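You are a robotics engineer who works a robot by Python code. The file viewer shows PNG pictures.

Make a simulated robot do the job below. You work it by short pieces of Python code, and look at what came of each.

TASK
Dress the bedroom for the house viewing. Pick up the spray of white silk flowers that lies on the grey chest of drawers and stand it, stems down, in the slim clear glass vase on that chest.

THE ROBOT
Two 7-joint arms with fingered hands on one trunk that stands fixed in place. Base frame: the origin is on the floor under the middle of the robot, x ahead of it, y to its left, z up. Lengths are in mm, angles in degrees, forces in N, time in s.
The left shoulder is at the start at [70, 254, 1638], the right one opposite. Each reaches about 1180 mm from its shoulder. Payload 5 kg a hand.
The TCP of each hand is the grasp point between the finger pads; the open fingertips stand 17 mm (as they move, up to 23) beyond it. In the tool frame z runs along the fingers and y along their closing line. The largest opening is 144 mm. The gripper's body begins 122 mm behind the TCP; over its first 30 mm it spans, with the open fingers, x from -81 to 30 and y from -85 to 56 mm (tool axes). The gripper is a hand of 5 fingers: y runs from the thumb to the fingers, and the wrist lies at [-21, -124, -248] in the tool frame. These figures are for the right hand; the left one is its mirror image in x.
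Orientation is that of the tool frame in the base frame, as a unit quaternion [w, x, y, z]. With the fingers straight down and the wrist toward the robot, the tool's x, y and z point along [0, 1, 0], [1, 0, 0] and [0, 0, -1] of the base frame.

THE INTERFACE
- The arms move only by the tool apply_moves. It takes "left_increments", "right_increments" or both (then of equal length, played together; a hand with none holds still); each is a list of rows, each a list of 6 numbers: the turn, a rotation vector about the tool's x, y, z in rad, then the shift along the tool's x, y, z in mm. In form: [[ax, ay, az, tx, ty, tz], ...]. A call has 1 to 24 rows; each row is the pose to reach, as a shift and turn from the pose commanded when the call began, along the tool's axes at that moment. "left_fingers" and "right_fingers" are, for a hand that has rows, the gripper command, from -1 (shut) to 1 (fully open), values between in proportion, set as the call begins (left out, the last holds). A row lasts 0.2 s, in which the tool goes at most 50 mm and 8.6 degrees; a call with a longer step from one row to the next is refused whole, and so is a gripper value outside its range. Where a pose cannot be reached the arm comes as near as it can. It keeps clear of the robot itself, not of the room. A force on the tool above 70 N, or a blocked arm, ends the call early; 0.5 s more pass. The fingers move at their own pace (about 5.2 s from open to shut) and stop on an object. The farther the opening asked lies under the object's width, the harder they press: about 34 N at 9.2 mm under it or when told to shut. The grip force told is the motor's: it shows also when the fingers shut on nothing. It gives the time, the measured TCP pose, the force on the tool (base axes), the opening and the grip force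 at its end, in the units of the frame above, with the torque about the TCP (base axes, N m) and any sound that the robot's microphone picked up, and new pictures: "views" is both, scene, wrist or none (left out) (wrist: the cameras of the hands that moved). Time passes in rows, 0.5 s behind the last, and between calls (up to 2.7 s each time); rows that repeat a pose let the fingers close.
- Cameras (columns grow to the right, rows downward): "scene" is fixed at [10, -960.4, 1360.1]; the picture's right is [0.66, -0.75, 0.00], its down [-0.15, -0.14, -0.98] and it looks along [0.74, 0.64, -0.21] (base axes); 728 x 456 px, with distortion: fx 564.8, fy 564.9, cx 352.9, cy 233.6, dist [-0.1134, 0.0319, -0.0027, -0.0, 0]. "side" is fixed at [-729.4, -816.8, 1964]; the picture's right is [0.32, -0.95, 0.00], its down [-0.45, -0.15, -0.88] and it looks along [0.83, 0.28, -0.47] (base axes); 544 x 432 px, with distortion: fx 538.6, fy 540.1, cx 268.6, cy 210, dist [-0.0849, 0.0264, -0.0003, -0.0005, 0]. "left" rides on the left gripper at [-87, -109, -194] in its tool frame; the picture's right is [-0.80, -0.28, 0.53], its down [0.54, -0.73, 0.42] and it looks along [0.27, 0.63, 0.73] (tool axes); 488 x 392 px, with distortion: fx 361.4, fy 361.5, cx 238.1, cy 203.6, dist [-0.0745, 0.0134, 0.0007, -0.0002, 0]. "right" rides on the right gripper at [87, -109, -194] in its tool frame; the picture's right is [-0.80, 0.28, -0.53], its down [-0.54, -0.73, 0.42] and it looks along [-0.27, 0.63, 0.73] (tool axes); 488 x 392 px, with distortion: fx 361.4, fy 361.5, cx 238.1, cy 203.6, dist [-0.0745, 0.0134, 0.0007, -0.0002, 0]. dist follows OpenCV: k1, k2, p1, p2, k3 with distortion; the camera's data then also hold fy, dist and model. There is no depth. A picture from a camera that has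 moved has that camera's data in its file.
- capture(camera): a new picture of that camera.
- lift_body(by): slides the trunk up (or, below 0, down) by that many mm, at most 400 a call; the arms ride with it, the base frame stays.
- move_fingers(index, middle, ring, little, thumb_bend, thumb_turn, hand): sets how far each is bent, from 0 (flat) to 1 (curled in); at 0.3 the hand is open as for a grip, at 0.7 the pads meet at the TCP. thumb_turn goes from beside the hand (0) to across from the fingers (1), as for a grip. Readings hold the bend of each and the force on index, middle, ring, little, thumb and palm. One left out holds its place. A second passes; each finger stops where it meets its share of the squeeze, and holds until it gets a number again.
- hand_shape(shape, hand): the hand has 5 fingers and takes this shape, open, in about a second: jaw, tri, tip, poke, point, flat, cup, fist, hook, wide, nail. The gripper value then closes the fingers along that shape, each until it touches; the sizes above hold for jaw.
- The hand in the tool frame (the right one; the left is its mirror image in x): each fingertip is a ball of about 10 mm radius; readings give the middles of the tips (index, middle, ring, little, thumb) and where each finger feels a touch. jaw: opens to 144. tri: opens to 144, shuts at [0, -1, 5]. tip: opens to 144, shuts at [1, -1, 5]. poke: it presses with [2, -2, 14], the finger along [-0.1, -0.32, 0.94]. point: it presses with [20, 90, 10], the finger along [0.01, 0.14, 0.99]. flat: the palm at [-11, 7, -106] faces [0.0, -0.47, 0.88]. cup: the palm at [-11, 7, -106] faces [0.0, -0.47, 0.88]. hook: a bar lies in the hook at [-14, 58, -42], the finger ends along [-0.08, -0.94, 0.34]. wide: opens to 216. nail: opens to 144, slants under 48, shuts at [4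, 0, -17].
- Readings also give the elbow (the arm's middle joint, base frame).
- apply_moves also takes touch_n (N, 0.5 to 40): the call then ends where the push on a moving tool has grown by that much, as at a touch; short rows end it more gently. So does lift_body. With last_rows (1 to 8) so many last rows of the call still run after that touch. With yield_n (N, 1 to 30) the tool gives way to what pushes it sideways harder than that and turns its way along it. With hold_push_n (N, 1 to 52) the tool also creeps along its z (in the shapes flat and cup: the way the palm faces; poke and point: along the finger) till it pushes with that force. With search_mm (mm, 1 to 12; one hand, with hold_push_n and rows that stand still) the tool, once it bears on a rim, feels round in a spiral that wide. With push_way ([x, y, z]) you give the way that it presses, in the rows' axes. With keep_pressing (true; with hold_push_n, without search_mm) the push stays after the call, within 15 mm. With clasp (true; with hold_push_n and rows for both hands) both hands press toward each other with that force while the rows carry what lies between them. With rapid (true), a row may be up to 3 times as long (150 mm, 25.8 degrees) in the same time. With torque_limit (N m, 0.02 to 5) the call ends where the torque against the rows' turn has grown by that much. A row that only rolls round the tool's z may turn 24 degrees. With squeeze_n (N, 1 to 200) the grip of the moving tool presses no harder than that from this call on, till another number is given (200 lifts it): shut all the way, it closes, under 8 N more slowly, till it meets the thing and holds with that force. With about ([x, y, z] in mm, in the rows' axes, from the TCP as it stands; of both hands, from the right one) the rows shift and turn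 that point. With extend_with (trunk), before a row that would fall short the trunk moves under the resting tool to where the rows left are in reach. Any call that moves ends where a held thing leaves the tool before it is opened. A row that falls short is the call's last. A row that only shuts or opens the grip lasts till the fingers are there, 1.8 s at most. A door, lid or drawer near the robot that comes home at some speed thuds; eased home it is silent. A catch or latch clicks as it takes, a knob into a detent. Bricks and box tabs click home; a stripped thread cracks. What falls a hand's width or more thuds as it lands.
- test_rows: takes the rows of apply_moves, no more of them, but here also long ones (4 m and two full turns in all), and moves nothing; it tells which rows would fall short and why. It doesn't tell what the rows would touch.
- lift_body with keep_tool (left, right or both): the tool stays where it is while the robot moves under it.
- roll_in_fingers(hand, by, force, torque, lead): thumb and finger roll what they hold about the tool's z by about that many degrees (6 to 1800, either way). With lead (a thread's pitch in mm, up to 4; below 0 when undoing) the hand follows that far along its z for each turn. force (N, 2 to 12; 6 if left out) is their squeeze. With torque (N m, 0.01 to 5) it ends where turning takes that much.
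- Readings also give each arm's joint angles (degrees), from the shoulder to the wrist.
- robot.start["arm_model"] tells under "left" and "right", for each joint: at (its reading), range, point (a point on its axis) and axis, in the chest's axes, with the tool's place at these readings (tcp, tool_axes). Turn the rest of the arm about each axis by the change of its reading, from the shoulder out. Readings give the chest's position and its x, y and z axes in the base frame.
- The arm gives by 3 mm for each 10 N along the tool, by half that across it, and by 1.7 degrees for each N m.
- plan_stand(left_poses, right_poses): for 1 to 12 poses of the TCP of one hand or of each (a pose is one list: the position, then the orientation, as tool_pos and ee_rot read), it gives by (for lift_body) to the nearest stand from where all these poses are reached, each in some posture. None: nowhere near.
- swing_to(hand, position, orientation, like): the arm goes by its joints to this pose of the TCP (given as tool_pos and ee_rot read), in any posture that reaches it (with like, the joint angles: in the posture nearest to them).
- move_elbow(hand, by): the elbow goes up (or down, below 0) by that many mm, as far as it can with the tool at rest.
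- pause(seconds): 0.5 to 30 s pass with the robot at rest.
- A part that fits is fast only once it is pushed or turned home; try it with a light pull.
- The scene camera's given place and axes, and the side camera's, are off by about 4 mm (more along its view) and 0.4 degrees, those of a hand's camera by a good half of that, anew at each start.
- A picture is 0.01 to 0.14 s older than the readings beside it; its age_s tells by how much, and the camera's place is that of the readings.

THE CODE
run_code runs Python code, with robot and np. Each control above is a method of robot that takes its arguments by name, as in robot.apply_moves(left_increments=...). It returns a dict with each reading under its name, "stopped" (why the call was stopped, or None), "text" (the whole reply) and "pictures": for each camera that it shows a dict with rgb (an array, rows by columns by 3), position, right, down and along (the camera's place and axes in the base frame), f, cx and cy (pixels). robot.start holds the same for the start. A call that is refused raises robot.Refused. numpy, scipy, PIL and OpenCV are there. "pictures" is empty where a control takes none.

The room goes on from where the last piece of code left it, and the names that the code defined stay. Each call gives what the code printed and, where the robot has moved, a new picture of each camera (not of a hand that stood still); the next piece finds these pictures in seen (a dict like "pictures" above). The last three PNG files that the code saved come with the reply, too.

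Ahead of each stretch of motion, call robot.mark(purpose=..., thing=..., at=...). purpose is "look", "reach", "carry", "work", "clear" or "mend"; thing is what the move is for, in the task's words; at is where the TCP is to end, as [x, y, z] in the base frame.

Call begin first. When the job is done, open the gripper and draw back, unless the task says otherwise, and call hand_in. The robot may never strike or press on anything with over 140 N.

Request:
begin()

```text
The code runs in /workdir/runs/start0.
time_s: 0.0
left_tool_pos: [509.9, -17.0, 1274.5]
left_ee_rot: [-0.002, 0.707, 0.707, -0.001]
left_force: [-0.1, -0.4, -0.5]
left_torque: [0.0, -0.01, -0.02]
left_opening: 143.6
left_finger_force: 0.0
left_shape: jaw
left_bend: [0.3, 0.3, 0.3, 0.3, 0.3, 0.97]
left_finger forces: [0.0, 0.0, 0.1, 0.0, 0.0, 0.1]
left_fingertips: [[-9.2, 80.5, 5.2], [16.4, 81.5, 5.6], [38.5, 82.8, 0.8], [61.4, 79.6, -27.6], [-0.2, -82.7, 3.5]]
left_joint angles: [11.4, -3.9, -39.5, 134.7, -20.8, -114.9, 26.5]
left_elbow: [187.9, 199.5, 1186.6]
right_tool_pos: [371.5, -533.4, 1275.0]
right_ee_rot: [-0.001, 0.707, 0.707, 0.0]
right_force: [0.3, 0.0, 0.0]
right_torque: [0.0, -0.02, 0.0]
right_opening: 143.6
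right_finger_force: 0.0
right_shape: jaw
right_bend: [0.3, 0.3, 0.3, 0.3, 0.3, 0.97]
right_finger forces: [0.0, 0.0, 0.0, 0.0, 0.0, 0.1]
right_fingertips: [[9.9, 80.7, 5.0], [-16.2, 81.8, 6.5], [-39.1, 83.1, -0.2], [-61.2, 79.3, -26.1], [-1.1, -83.1, 3.0]]
right_joint angles: [27.0, 123.4, -71.7, 141.9, 16.0, -19.6, 84.8]
right_elbow: [-23.8, -663.6, 1850.0]
trunk travel left (down, up): [-736.0, 204.0]
chest position: [4.6, -4.7, 1637.1]
chest axes: [[1.0, 0.0, -0.0025], [0.0, 1.0, 0.0028], [0.0025, -0.0028, 1.0]]
at 0 s; pictures: scene, right, left, side
```

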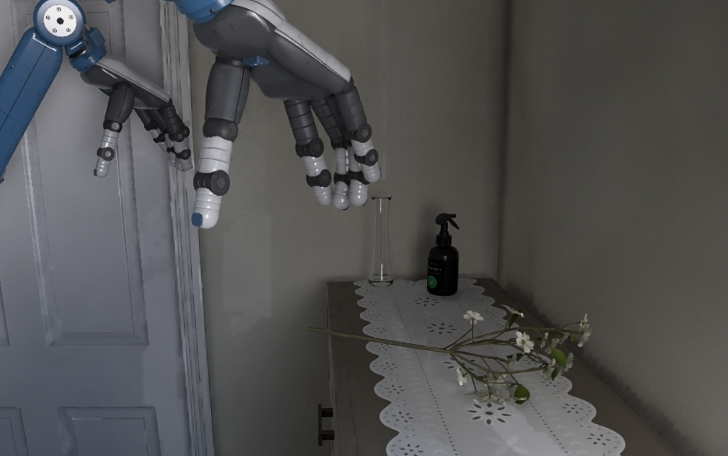

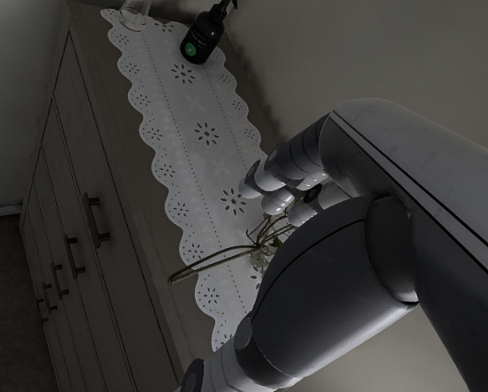

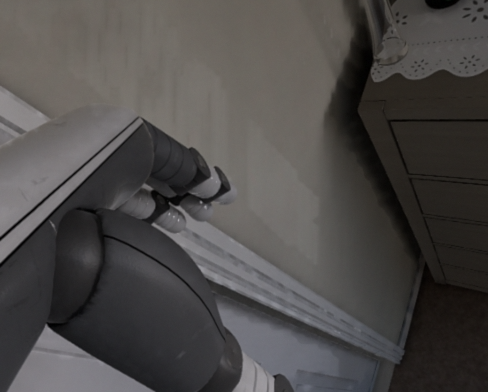

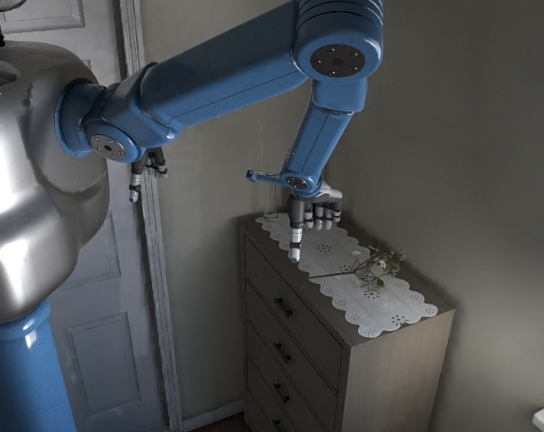

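```python
import cv2, json
from PIL import Image
S=robot.start
print(S.keys())
P=S['pictures']
for k,v in P.items():
    print(k,{a:(b if a!='rgb' else b.shape) for a,b in v.items()})
print(json.dumps(S['arm_model']))
def crop(pic,box,sc,name,gamma=0.7):
    im=pic['rgb'][box[1]:box[3],box[0]:box[2]]
    im=(255*(im/255.)**gamma).astype(np.uint8)
    im=cv2.resize(im,None,fx=sc,fy=sc,interpolation=cv2.INTER_CUBIC)
    Image.fromarray(im).save(name)
crop(P['scene'],(290,270,630,456),4,'a.png')
crop(P['scene'],(330,180,490,310),7,'b.png')
crop(P['side'],(230,110,470,360),5,'c.png')
```

```text
dict_keys(['stopped', 'text', 'time_s', 'left_tool_pos', 'left_ee_rot', 'left_force', 'left_torque', 'left_opening', 'left_finger_force', 'left_shape', 'left_bend', 'left_finger forces', 'left_fingertips', 'left_joint angles', 'left_elbow', 'right_tool_pos', 'right_ee_rot', 'right_force', 'right_torque', 'right_opening', 'right_finger_force', 'right_shape', 'right_bend', 'right_finger forces', 'right_fingertips', 'right_joint angles', 'right_elbow', 'trunk travel left (down, up)', 'chest position', 'chest axes', 'pictures', 'arm_model'])
scene {'position': array([  10. , -960.4, 1360.1]), 'right': array([ 0.658, -0.753,  0.   ]), 'down': array([-0.1547, -0.1352, -0.9787]), 'along': array([ 0.737 ,  0.644 , -0.2054]), 'f': 564.8, 'cx': 352.9, 'cy': 233.6, 'fy': 564.9, 'dist': array([-0.1134,  0.0319, -0.0027, -0.    ,  0.    ]), 'model': 'radial', 'age_s': 0.035, 'rgb': (456, 728, 3)}
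right {'position': array([ 262.5, -447.2, 1469. ]), 'right': array([ 0.2841, -0.7971,  0.5328]), 'down': array([-0.7259, -0.5419, -0.4236]), 'along': array([ 0.6263, -0.2664, -0.7326]), 'f': 361.4, 'cx': 238.1, 'cy': 203.6, 'fy': 361.5, 'dist': array([-0.0745,  0.0134,  0.0007, -0.0002,  0.    ]), 'model': 'radial', 'age_s': 0.031, 'rgb': (392, 488, 3)}
left {'position': array([ 402.1, -103.1, 1469.1]), 'right': array([-0.2845, -0.7956, -0.5349]), 'down': array([-0.7253,  0.5434, -0.4226]), 'along': array([ 0.6269,  0.2677, -0.7317]), 'f': 361.4, 'cx': 238.1, 'cy': 203.6, 'fy': 361.5, 'dist': array([-0.0745,  0.0134,  0.0007, -0.0002,  0.    ]), 'model': 'radial', 'age_s': 0.053, 'rgb': (392, 488, 3)}
side {'position': array([-729.4, -816.8, 1964. ]), 'right': array([ 0.3228, -0.9465,  0.    ]), 'down': array([-0.4458, -0.152 , -0.8821]), 'along': array([ 0.8349,  0.2847, -0.471 ]), 'f': 538.6, 'cx': 268.6, 'cy': 210.0, 'fy': 540.1, 'dist': array([-0.0849,  0.0264, -0.0003, -0.0005,  0.    ]), 'model': 'radial', 'age_s': 0.028, 'rgb': (432, 544, 3)}
{"left": {"at": [11.37, -3.93, -39.48, 134.66, -20.84, -114.92, 26.47], "range": [[-66.0, 170.0], [-23.0, 147.0], [-147.0, 147.0], [2.0, 144.0], [-164.0, 164.0], [-115.0, 115.0], [-172.0, 172.0]], "point": [[65.9, 176.3, 0.1], [65.9, 258.3, -0.1], [93.8, 248.3, -137.3], [185.4, 202.7, -450.6], [263.0, 129.9, -355.6], [378.1, 12.2, -112.3], [411.4, 12.0, -156.1]], "axis": [[0.0, -1.0, 0.0028], [0.9799, 0.0006, 0.1996], [-0.1991, 0.0713, 0.9774], [-0.6335, -0.7703, -0.0729], [-0.3918, 0.4006, -0.8282], [-0.3547, -0.8964, -0.2658], [-0.6047, 0.0031, 0.7964]], "slides": [false, false, false, false, false, false, false], "tcp": [503.3, -10.1, -360.0], "tool_axes": [[-0.0003, 1.0, -0.0042], [1.0, 0.0004, 0.0037], [0.0037, -0.0042,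 -1.0]]}, "right": {"at": [27.01, 123.4, -71.65, 141.87, 16.0, -19.64, 84.84], "range": [[-66.0, 170.0], [-23.0, 147.0], [-147.0, 147.0], [2.0, 144.0], [-164.0, 164.0], [-115.0, 115.0], [-172.0, 172.0]], "point": [[65.9, -167.1, 1.1], [65.9, -249.1, 1.3], [30.6, -366.1, 70.4], [-29.1, -657.6, 212.0], [65.2, -644.3, 105.9], [239.7, -546.8, -109.4], [273.0, -546.9, -153.2]], "axis": [[0.0, -1.0, 0.0028], [-0.8898, -0.0013, -0.4564], [-0.2513, -0.8334, 0.4922], [0.7246, 0.1752, 0.6666], [0.5939, 0.3319, -0.7329], [0.7929, -0.0872, 0.6031], [0.6052, -0.0031, -0.7961]], "slides": [false, false, false, false, false, false, false], "tcp": [365.1, -526.5, -357.2], "tool_axes": [[-0.0003, 1.0, -0.0041], [1.0, 0.0003, 0.0042], [0.0042, -0.0041, -1.0]]}}
at 0 s; pictures: a.png, b.png, c.png
```

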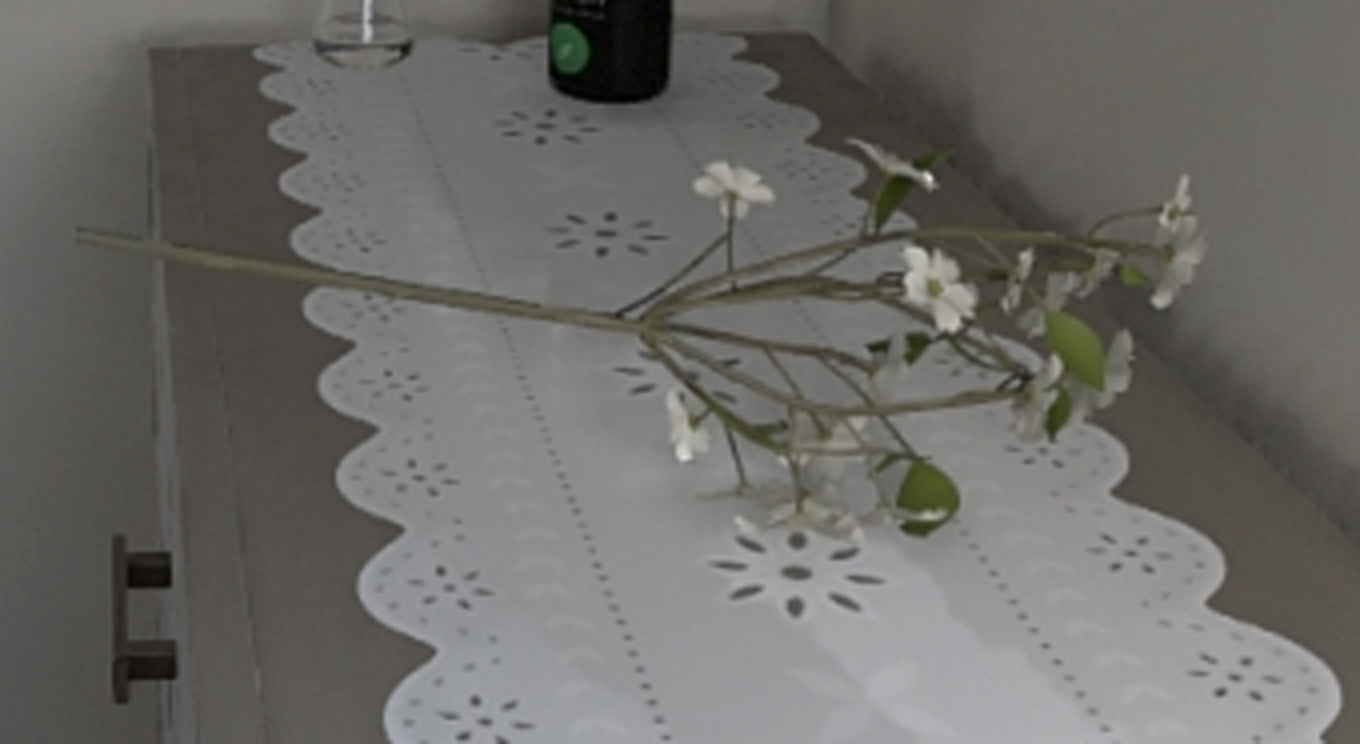

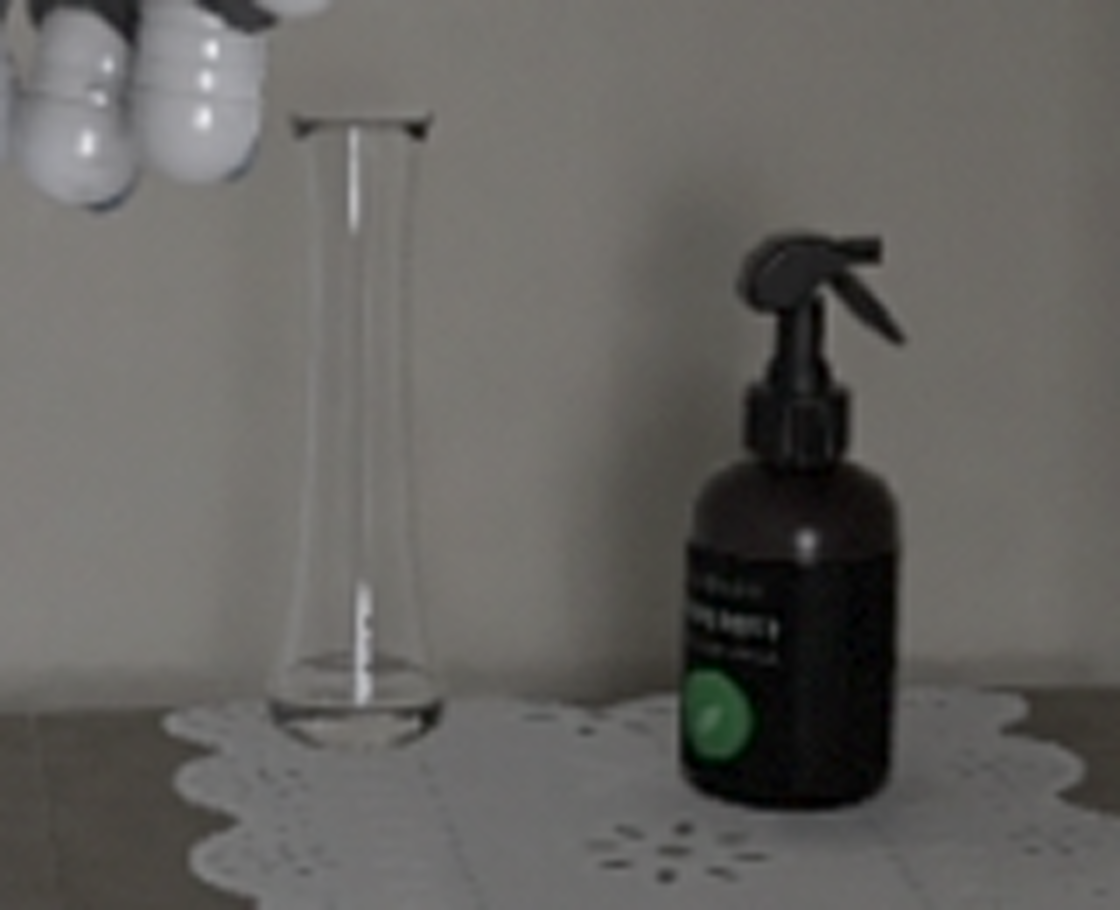

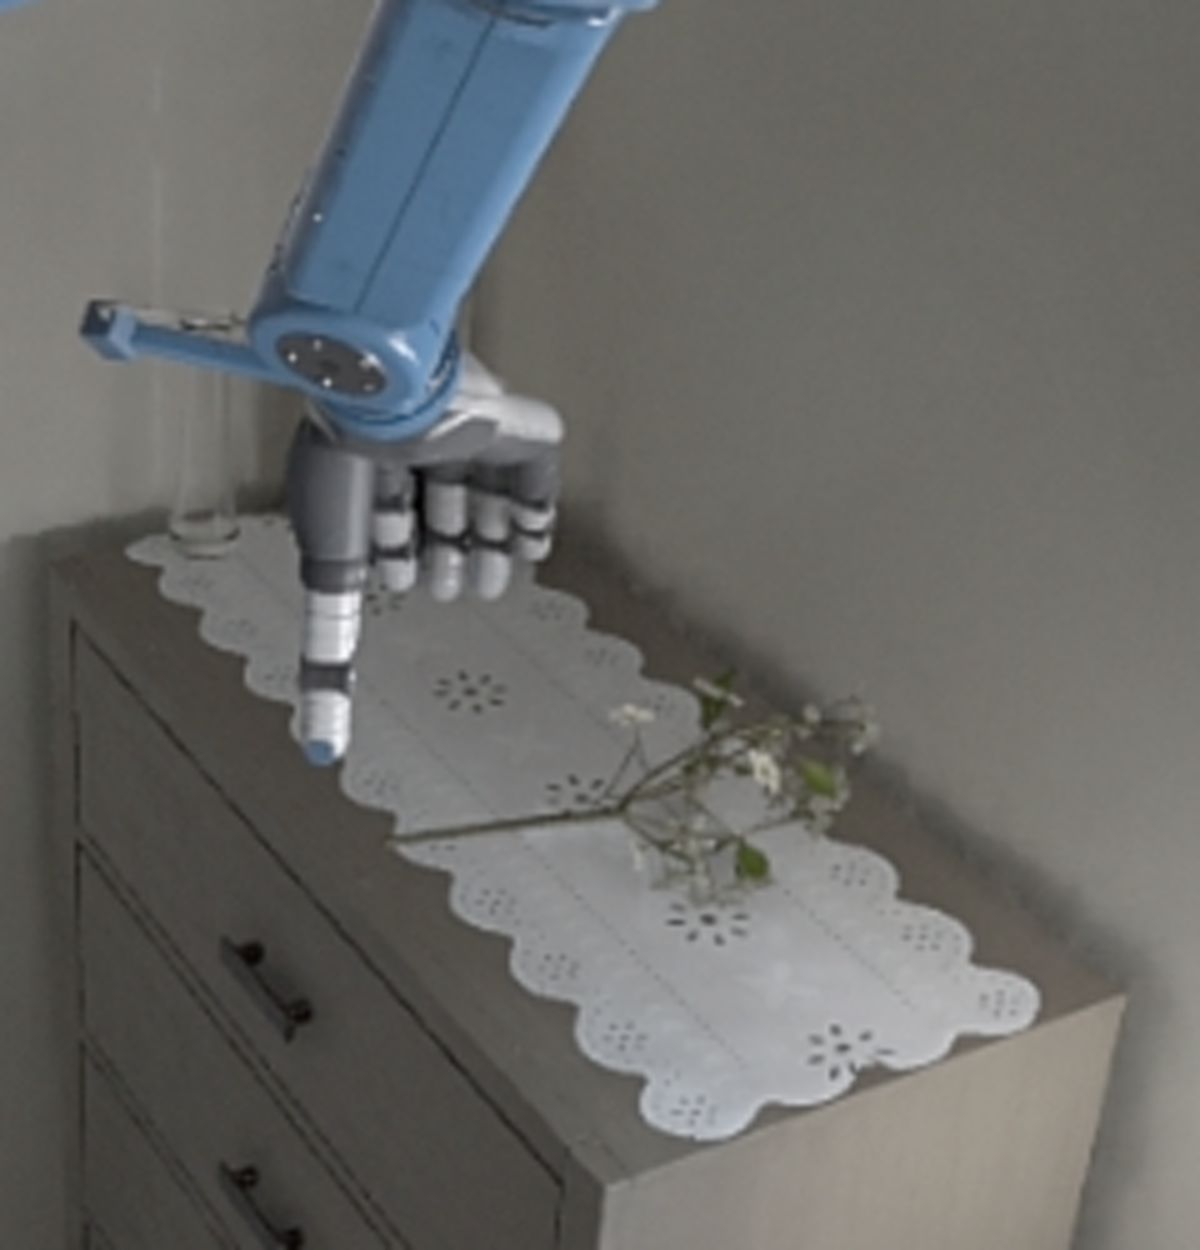

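```python
crop(P['right'],(150,170,330,330),7,'a.png',0.6)
crop(P['right'],(50,0,270,160),6,'b.png',0.6)
crop(P['left'],(340,0,488,140),8,'c.png',0.6)
```

```text
at 0 s; pictures: a.png, b.png, c.png
```

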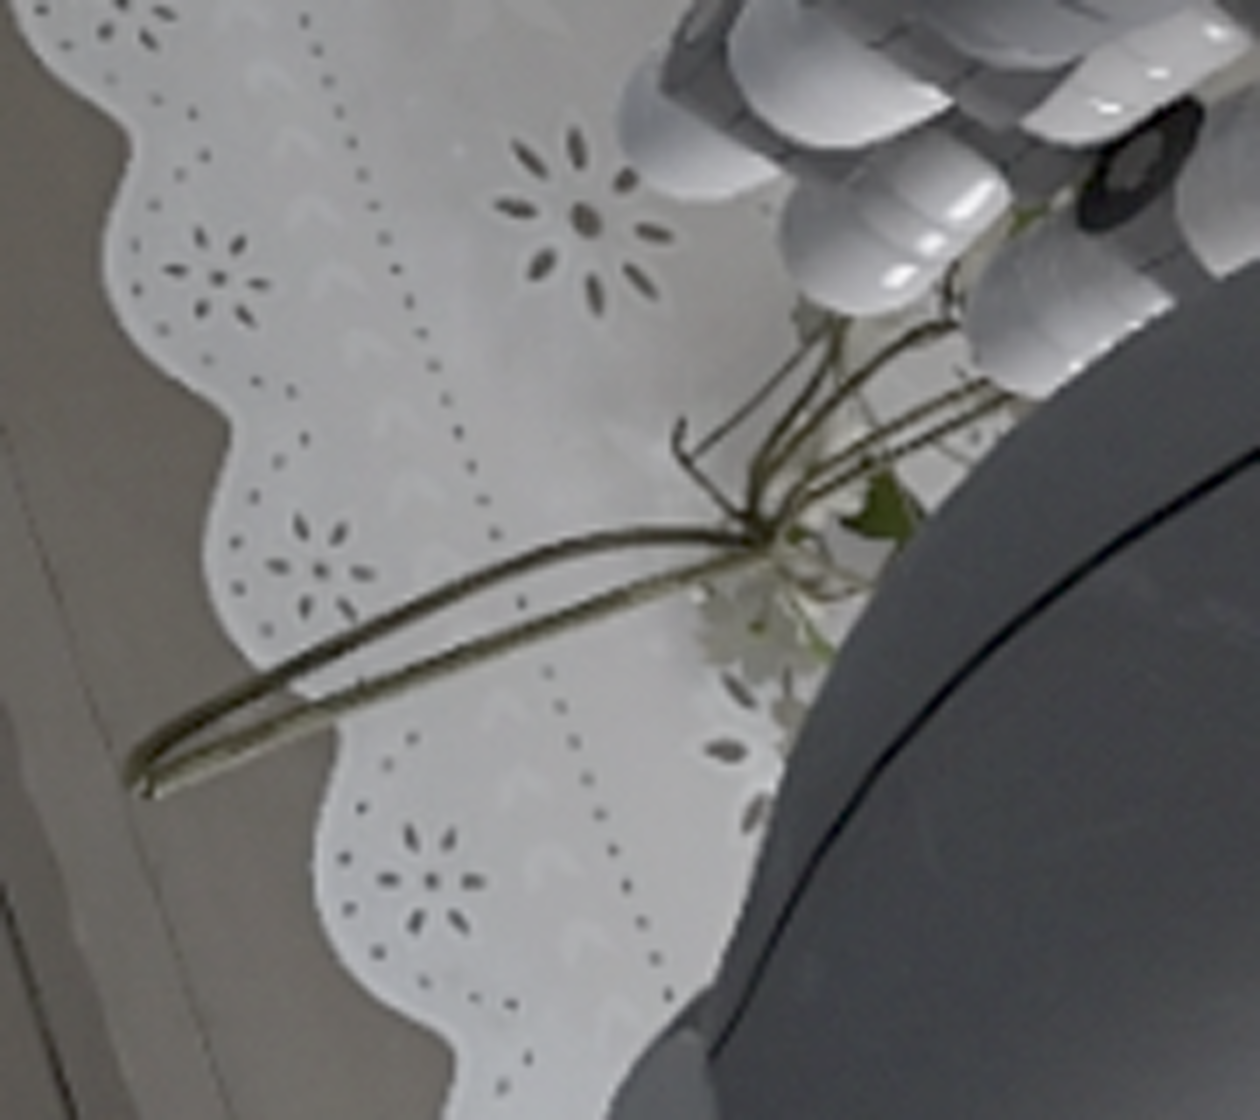

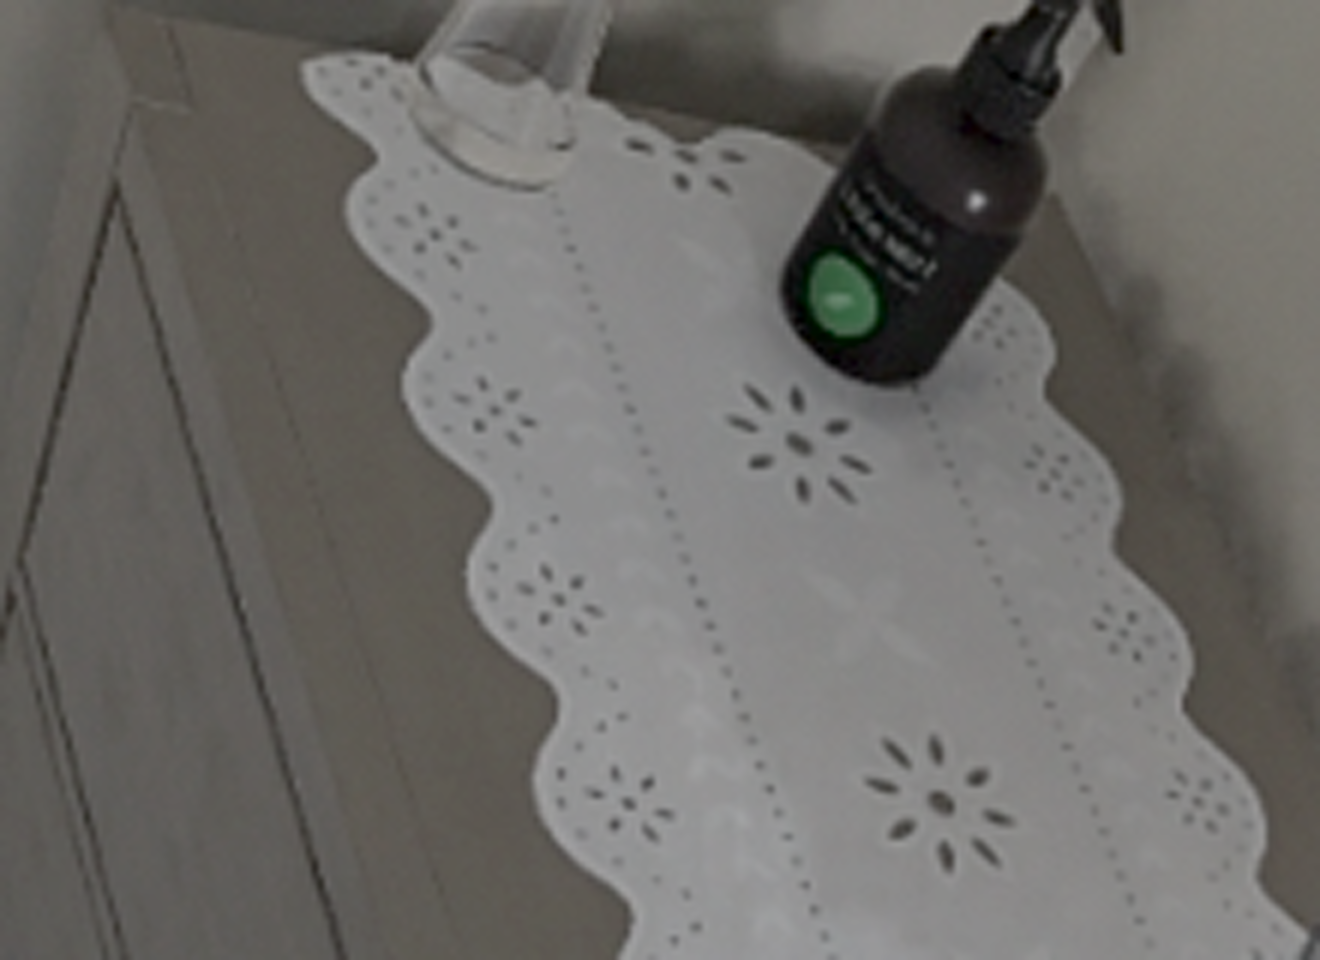

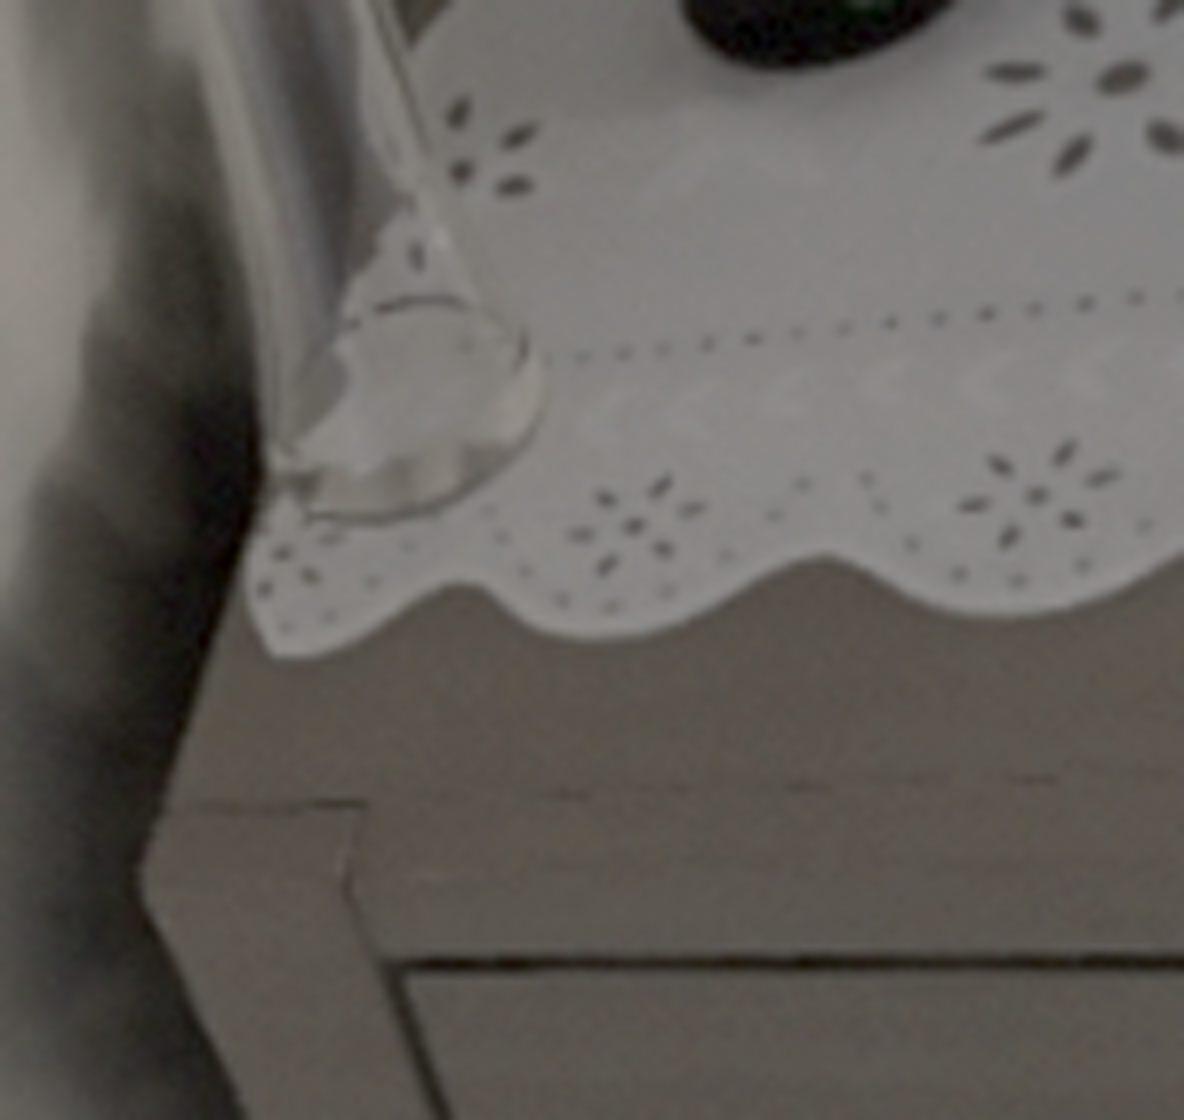

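```python
from scipy.spatial.transform import Rotation as Rot
from scipy.optimize import least_squares
np.set_printoptions(precision=2,suppress=True,linewidth=160)
def Kof(p): return np.array([[p['f'],0,p['cx']],[0,p['fy'],p['cy']],[0,0,1.]])
def Rof(p):
    R=np.array([p['right'],p['down'],p['along']]); u,s,vt=np.linalg.svd(R); return u@vt
def ray(p,uv):
    n=cv2.undistortPoints(np.array([[uv]],float),Kof(p),np.array(p['dist'],float))[0,0]
    d=Rof(p).T@np.array([n[0],n[1],1]); return np.array(p['position'],float),d/np.linalg.norm(d)
def proj(p,X):
    X=np.atleast_2d(np.array(X,float)); c=(X-p['position'])@Rof(p).T
    uv,_=cv2.projectPoints(c,np.zeros(3),np.zeros(3),Kof(p),np.array(p['dist'],float)); return uv[:,0].squeeze()
def tri(obs):
    A=np.zeros((3,3));b=np.zeros(3)
    for p,uv in obs:
        o,d=ray(p,uv);M=np.eye(3)-np.outer(d,d);A+=M;b+=M@o
    X=np.linalg.solve(A,b)
    r=least_squares(lambda X:np.concatenate([proj(p,X)-uv for p,uv in obs]),X)
    return r.x,r.fun
def onz(p,uv,z):
    o,d=ray(p,uv);return o+d*(z-o[2])/d[2]
def C(o,sc,u,v): return np.array([o[0]+(u+.5)/sc-.5,o[1]+(v+.5)/sc-.5])
sa=lambda u,v:C((290,270),4,u,v); sb=lambda u,v:C((330,180),7,u,v); sd=lambda u,v:C((230,110),5,u,v)
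ra=lambda u,v:C((150,170),7,u,v); rb=lambda u,v:C((50,0),6,u,v); lc=lambda u,v:C((340,0),8,u,v)
F={
'M0':dict(right=rb(686,157),left=lc(461,172)),
'M1':dict(scene=sb(674,851),right=rb(799,444),left=lc(1123,77)),
'M2':dict(scene=sa(608,234),right=rb(941,803),side=sd(470,692)),
'M3':dict(scene=sa(680,378),right=ra(586,220),side=sd(577,796)),
'M4':dict(scene=sa(796,572),side=sd(709,919)),
's1':dict(right=rb(435,235),left=lc(634,525)),
's2':dict(right=rb(494,411),left=lc(1037,495),side=sd(236,628)),
's6':dict(right=ra(320,570),scene=sa(393,384)),
's7':dict(right=ra(431,880),scene=sa(418,477),side=sd(495,903)),
's8':dict(scene=sa(449,587),side=sd(556,968)),
's9':dict(scene=sa(485,722),side=sd(623,1038)),
'cornerFL':dict(scene=sa(149,50),right=rb(105,8),left=lc(140,875),side=sd(50,567)),
'stemend':dict(scene=sa(78,236),right=ra(137,785),side=sd(388,840)),
'fork':dict(scene=sa(643,325),right=ra(765,542),side=sd(622,810)),
}
for k,v in F.items():
    X,r=tri([(P[c],uv) for c,uv in v.items()]);print(k,X,r)
```

```text
M0 [ 916.68 -325.58 1026.06] [ 0.07 -0.05  0.03  0.07]
M1 [ 833.46 -412.84 1024.79] [-2.12  1.76  1.36  0.2  -0.73 -1.27]
M2 [ 741.74 -506.84 1024.6 ] [-1.53  1.27  1.9  -1.28  0.48  0.54]
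M3 [ 643.23 -599.87 1025.97] [-1.09  0.56  1.12 -0.99  0.98  0.79]
M4 [ 552.03 -694.55 1025.9 ] [-0.21  0.31  0.38 -0.85]
s1 [ 807.21 -291.73 1025.3 ] [-0.12  0.1  -0.05 -0.13]
s2 [ 757.64 -338.44 1027.61] [-0.28 -0.41 -0.01 -0.59 -0.14  1.63]
s6 [ 512.07 -570.32 1057.62] [ 5.94 -3.39 -4.95  3.69]
s7 [ 467.72 -610.93 1059.83] [ 4.7  -5.42 -7.18  2.05  9.25  4.14]
s8 [ 485.88 -618.95 1022.26] [-0.26  0.47  0.38 -1.28]
s9 [ 437.31 -666.49 1021.99] [-0.22  0.46  0.3  -1.32]
cornerFL [ 810.62 -183.08 1021.51] [-2.42  1.27  1.53 -0.33 -0.52 -0.83  0.04  0.71]
stemend [ 418.52 -534.39 1127.33] [-3.1   1.45  2.91 -1.87  0.11  1.38]
fork [ 547.29 -640.47 1088.46] [-1.68  1.29  2.11 -1.38  0.68  0.5 ]
at 0 s; pictures: none, as the robot has not moved
```

```python
for uv in [rb(435,235),rb(494,411),rb(559,600),rb(629,803),ra(218,278),ra(320,570),ra(431,880)]: print('r',onz(P['right'],uv,1025))
for uv in [sa(352,240),sa(372,307),sa(393,384),sa(418,477),sa(449,587),sa(485,722),sa(1040,455),sa(1131,553),sa(1236,678)]: print('sc',onz(P['scene'],uv,1025))
for uv in [sd(236,628),sd(378,784),sd(495,903),sd(556,968),sd(623,1038),sd(693,1111),sd(850,874),sd(923,936),sd(999,1002)]: print('sd',onz(P['side'],uv,1025))
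for uv in [rb(992,325),rb(1056,472),rb(1125,632),rb(1198,800)]: print('r',onz(P['right'],uv,1025))
for uv in [sd(547,610),sd(602,657),sd(660,705),sd(607,1187),sd(1123,997)]: print('sd',onz(P['side'],uv,1025))
print(onz(P['scene'],sa(812,35),1025))
```

```text
r [ 808.01 -291.63 1025.  ]
r [ 760.14 -338.59 1025.  ]
r [ 712.69 -385.67 1025.  ]
r [ 665.25 -432.62 1025.  ]
r [ 569.48 -527.02 1025.  ]
r [ 521.79 -573.9  1025.  ]
r [ 474.35 -621.05 1025.  ]
sc [ 675.04 -431.79 1025.  ]
sc [ 627.33 -479.56 1025.  ]
sc [ 579.78 -526.2  1025.  ]
sc [ 531.01 -573.88 1025.  ]
sc [ 483.07 -621.32 1025.  ]
sc [ 434.32 -668.8  1025.  ]
sc [ 670.53 -719.66 1025.  ]
sc [ 626.29 -766.33 1025.  ]
sc [ 577.33 -813.71 1025.  ]
sd [ 772.14 -334.24 1025.  ]
sd [ 621.35 -476.04 1025.  ]
sd [ 524.71 -573.18 1025.  ]
sd [ 476.31 -619.74 1025.  ]
sd [ 427.82 -667.27 1025.  ]
sd [ 380.62 -713.6  1025.  ]
sd [ 619.03 -766.49 1025.  ]
sd [ 571.43 -813.85 1025.  ]
sd [ 523.63 -860.23 1025.  ]
r [ 950.56 -437.27 1025.  ]
r [ 903.66 -483.15 1025.  ]
r [ 855.4 -530.1 1025. ]
r [ 807.89 -576.81 1025.  ]
sd [ 864.13 -529.93 1025.  ]
sd [ 814.97 -578.21 1025.  ]
sd [ 767.98 -625.9  1025.  ]
sd [ 309.63 -682.12 1025.  ]
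sd [ 549.65 -926.36 1025.  ]
[1059.31 -434.56 1025.  ]
at 0 s; pictures: none, as the robot has not moved
```

```python
F={
'M0':dict(right=rb(686,157),left=lc(461,172)),
'M1':dict(scene=sb(674,851),right=rb(799,444),left=lc(1123,77)),
'M2':dict(scene=sa(608,234),right=rb(941,803),side=sd(470,692)),
'M3':dict(right=ra(586,220),side=sd(577,796)),
'M4':dict(scene=sa(796,572),side=sd(709,919)),
's1':dict(right=rb(435,235),left=lc(634,525)),
's2':dict(right=rb(494,411),left=lc(1037,495)),
's4':dict(right=rb(629,803),scene=sa(352,240)),
's6':dict(right=ra(218,278),scene=sa(393,384)),
's7':dict(right=ra(320,570),scene=sa(418,477),side=sd(495,903)),
's8':dict(right=ra(431,880),scene=sa(449,587),side=sd(556,968)),
's9':dict(scene=sa(485,722),side=sd(623,1038)),
'b8':dict(scene=sa(1131,553),side=sd(850,874)),
'b9':dict(scene=sa(1236,678),side=sd(923,936)),
'_cornerFL':dict(scene=sa(149,50),right=rb(105,8),left=lc(140,875),side=sd(50,567)),
'_stemend':dict(scene=sa(78,236),right=ra(137,785),side=sd(388,840)),
'_fork':dict(scene=sa(643,325),right=ra(765,542),side=sd(622,810)),
'_green':dict(scene=sb(714,714),right=rb(843,295)),
}
def adj(p,x):
    q=dict(p);R=Rof(p);R2=Rot.from_rotvec(np.radians(x[:3])).as_matrix()@R
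    q['right'],q['down'],q['along']=R2;q['position']=np.array(p['position'])+R.T@x[3:6];return q
cams=['scene','side','right','left'];sig={'scene':[.4/1.4]*3+[3,3,6],'side':[.4/1.4]*3+[3,3,6],'right':[.17]*3+[2,2,3],'left':[.17]*3+[2,2,3]}
keys=list(F);X0=np.array([tri([(P[c],uv) for c,uv in F[k].items()])[0] for k in keys])
def res(x):
    cs={c:adj(P[c],x[6*i:6*i+6]) for i,c in enumerate(cams)};r=[x[6*i:6*i+6]/sig[c] for i,c in enumerate(cams)]
    z=x[24];X=x[25:].reshape(-1,3)
    for k,Xk in zip(keys,X):
        for c,uv in F[k].items(): r.append((proj(cs[c],Xk)-uv)/(0.7 if k[0]=='_' else .3))
        if k[0]!='_': r.append([(Xk[2]-z)/.3])
    return np.concatenate(r)
sol=least_squares(res,np.r_[np.zeros(24),1025,X0.ravel()])
print(sol.cost,sol.x[:24].reshape(4,6),sol.x[24])
for k,Xk in zip(keys,sol.x[25:].reshape(-1,3)):print(k,Xk)
CORR={c:sol.x[6*i:6*i+6] for i,c in enumerate(cams)}
Q={c:adj(P[c],CORR[c]) for c in cams}
ZT=sol.x[24]
# vase
print('base',tri([(Q['scene'],sb(357,712)),(Q['right'],rb(494,122)),(Q['left'],lc(402,405)),(Q['side'],sd(204,530))]))
print('rim',tri([(Q['scene'],sb(362,122)),(Q['side'],sd(208,320))]))
crop(P['side'],(250,160,300,230),16,'a.png',0.7)
crop(P['scene'],(360,188,404,294),11,'b.png',0.7)
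```

```text
14.061940714452236 [[ 0.05  0.15 -0.14 -3.02  1.17 -6.56]
 [ 0.13  0.02  0.15  0.99  0.18  2.96]
 [ 0.   -0.02 -0.06  0.39 -0.09 -0.48]
 [ 0.01  0.03  0.09 -0.46 -0.82  1.26]] 1024.5720470506985
M0 [ 920.51 -325.56 1024.58]
M1 [ 833.05 -411.27 1024.55]
M2 [ 737.84 -506.2  1024.41]
M3 [ 641.74 -599.23 1024.69]
M4 [ 545.15 -694.6  1024.63]
s1 [ 809.82 -291.49 1024.53]
s2 [ 761.39 -338.84 1024.61]
s4 [ 665.87 -432.67 1024.64]
s6 [ 570.21 -527.33 1024.69]
s7 [ 522.25 -574.48 1024.53]
s8 [ 474.67 -621.69 1024.46]
s9 [ 425.9  -669.34 1024.51]
b8 [ 616.56 -767.11 1024.6 ]
b9 [ 568.21 -814.4  1024.58]
_cornerFL [ 809.75 -182.14 1021.34]
_stemend [ 416.28 -533.4  1126.56]
_fork [ 545.05 -639.49 1086.95]
_green [ 874.95 -395.55 1049.61]
base (array([ 866.75, -278.93, 1030.02]), array([ 0.33, -0.35,  0.22, -0.75,  0.19,  0.15, -0.24,  1.74]))
rim (array([ 860.54, -283.42, 1203.02]), array([ 0.13, -0.13, -0.19,  0.25]))
at 0 s; pictures: a.png, b.png
```

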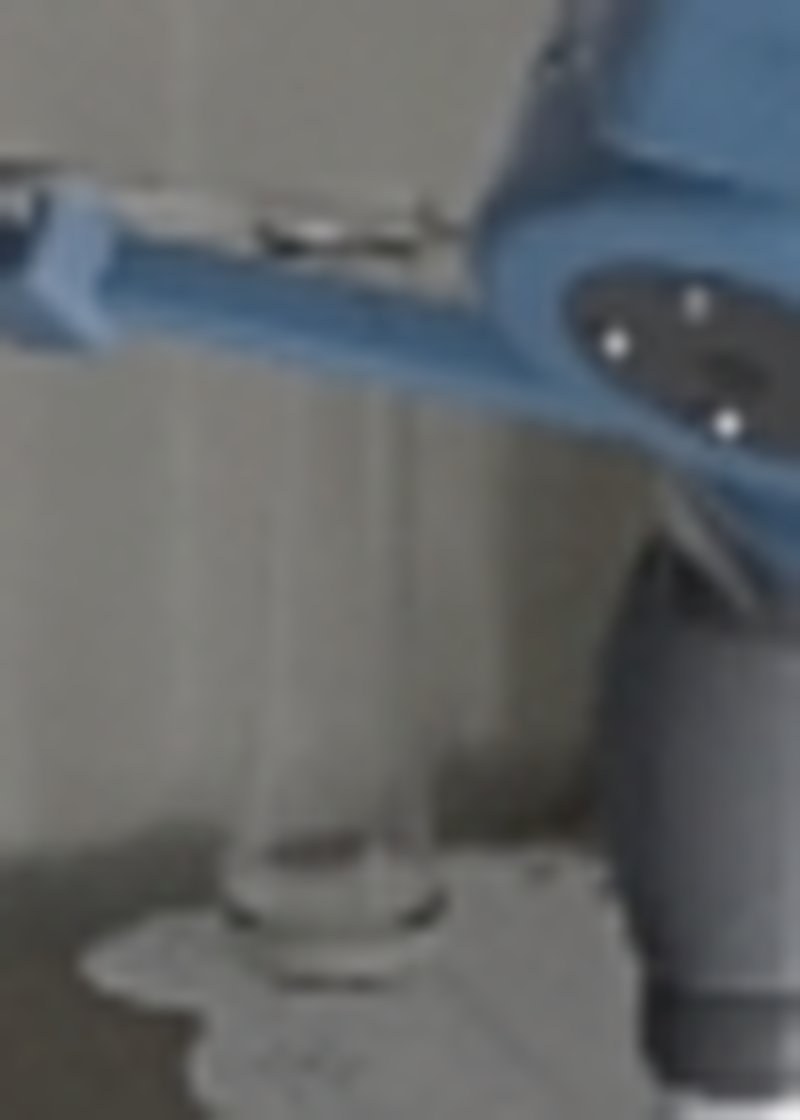

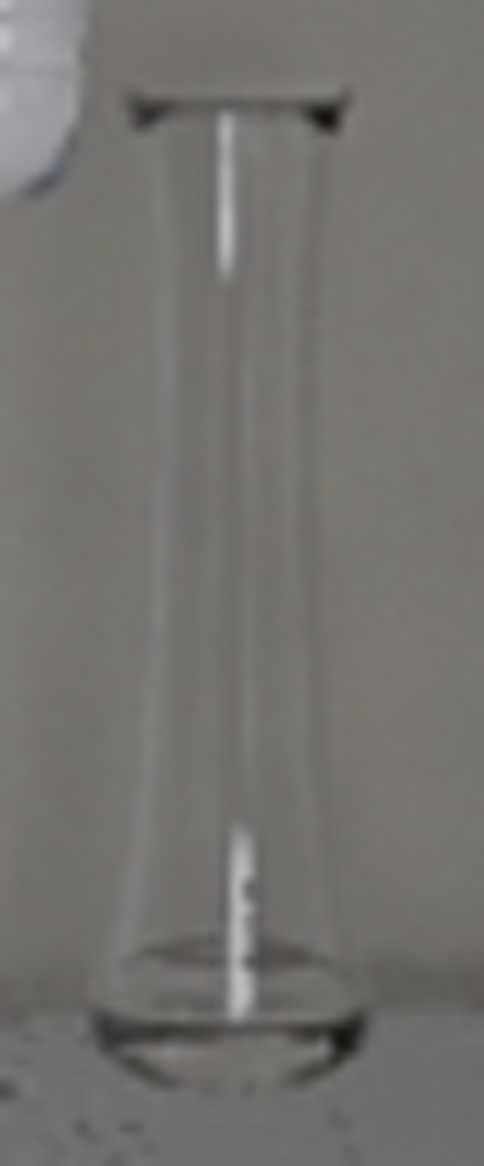

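```python
crop(P['side'],(160,370,280,432),10,'a.png',0.5)
crop(P['left'],(360,220,488,392),7,'b.png',0.45)
crop(P['side'],(335,235,415,300),16,'c.png',0.8)
```

```text
at 0 s; pictures: a.png, b.png, c.png
```

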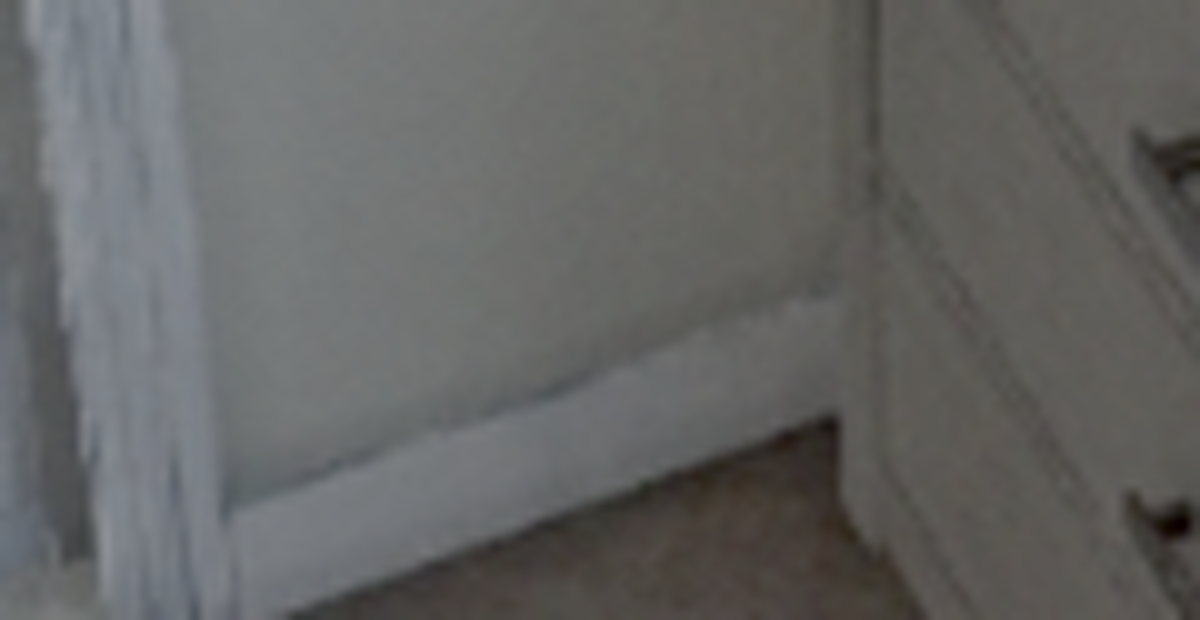

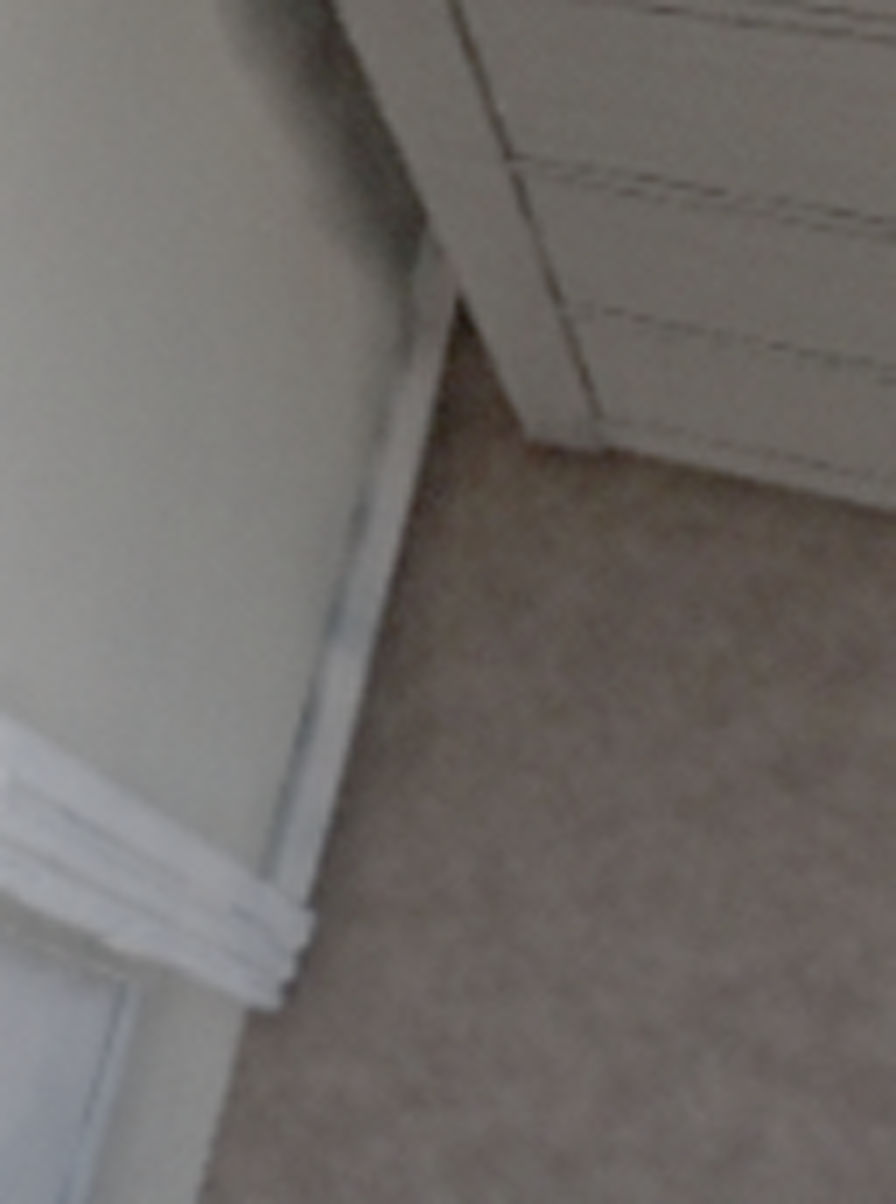

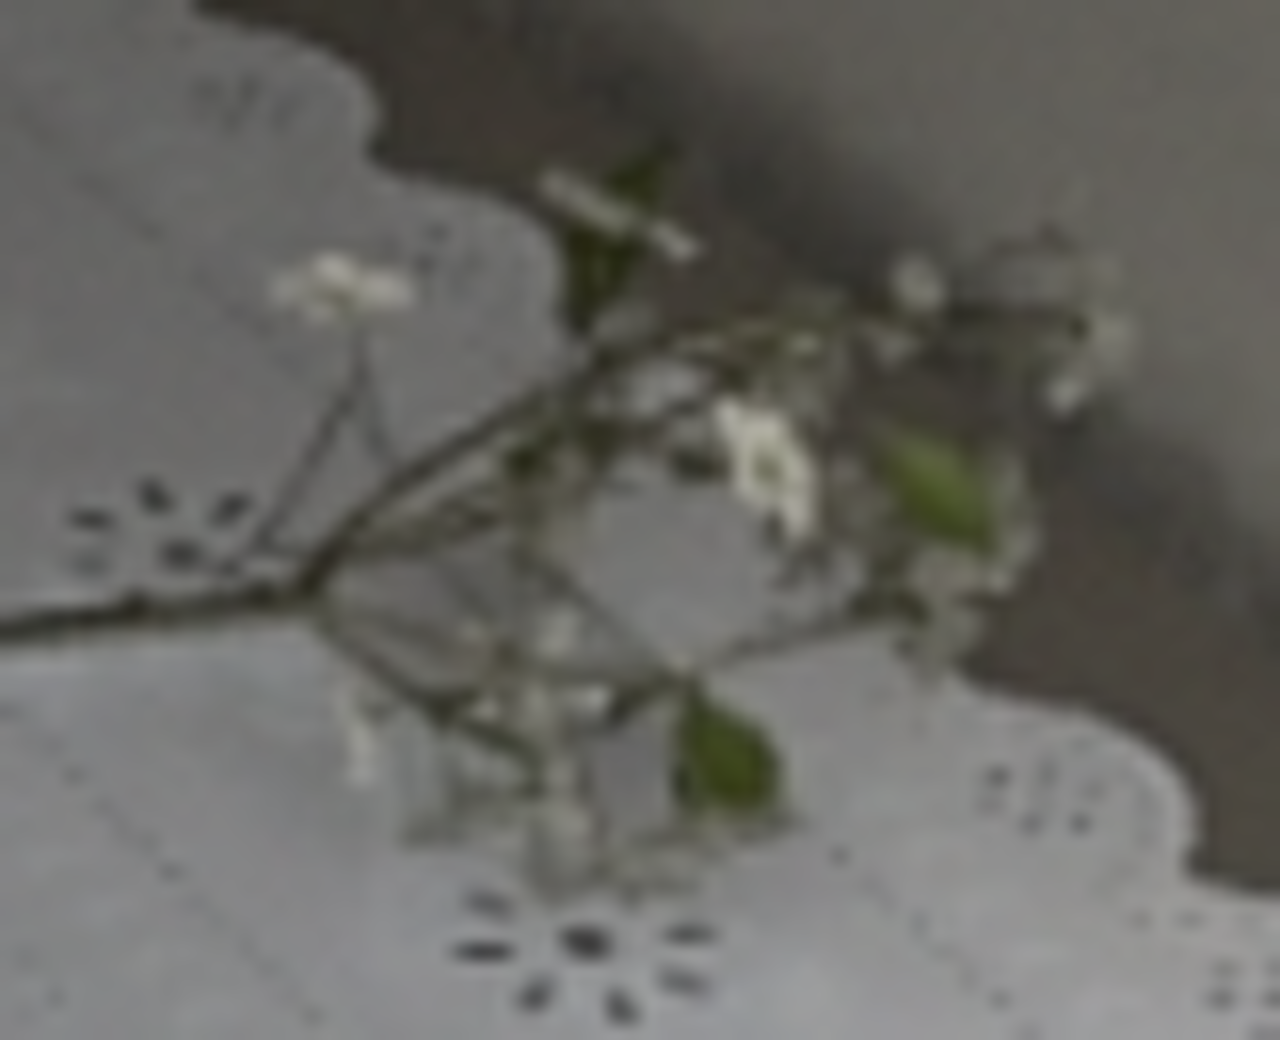

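```python
def cap(c,n=1):
    ps=[robot.capture(camera=c)['pictures'][c] for _ in range(n)]
    p=dict(ps[-1]);p['rgb']=np.mean([q['rgb'].astype(float) for q in ps],0).round().astype(np.uint8)
    return adj(p,CORR[c])
A0={c:cap(c,4) for c in ['scene','side','right']}
crop(A0['scene'],(400,295,600,415),7,'a.png',0.8)
crop(A0['scene'],(300,315,470,365),8,'b.png',0.8)
crop(A0['side'],(300,245,380,295),16,'c.png',0.8)
```

```text
at 0 s; pictures: a.png, b.png, c.png
```

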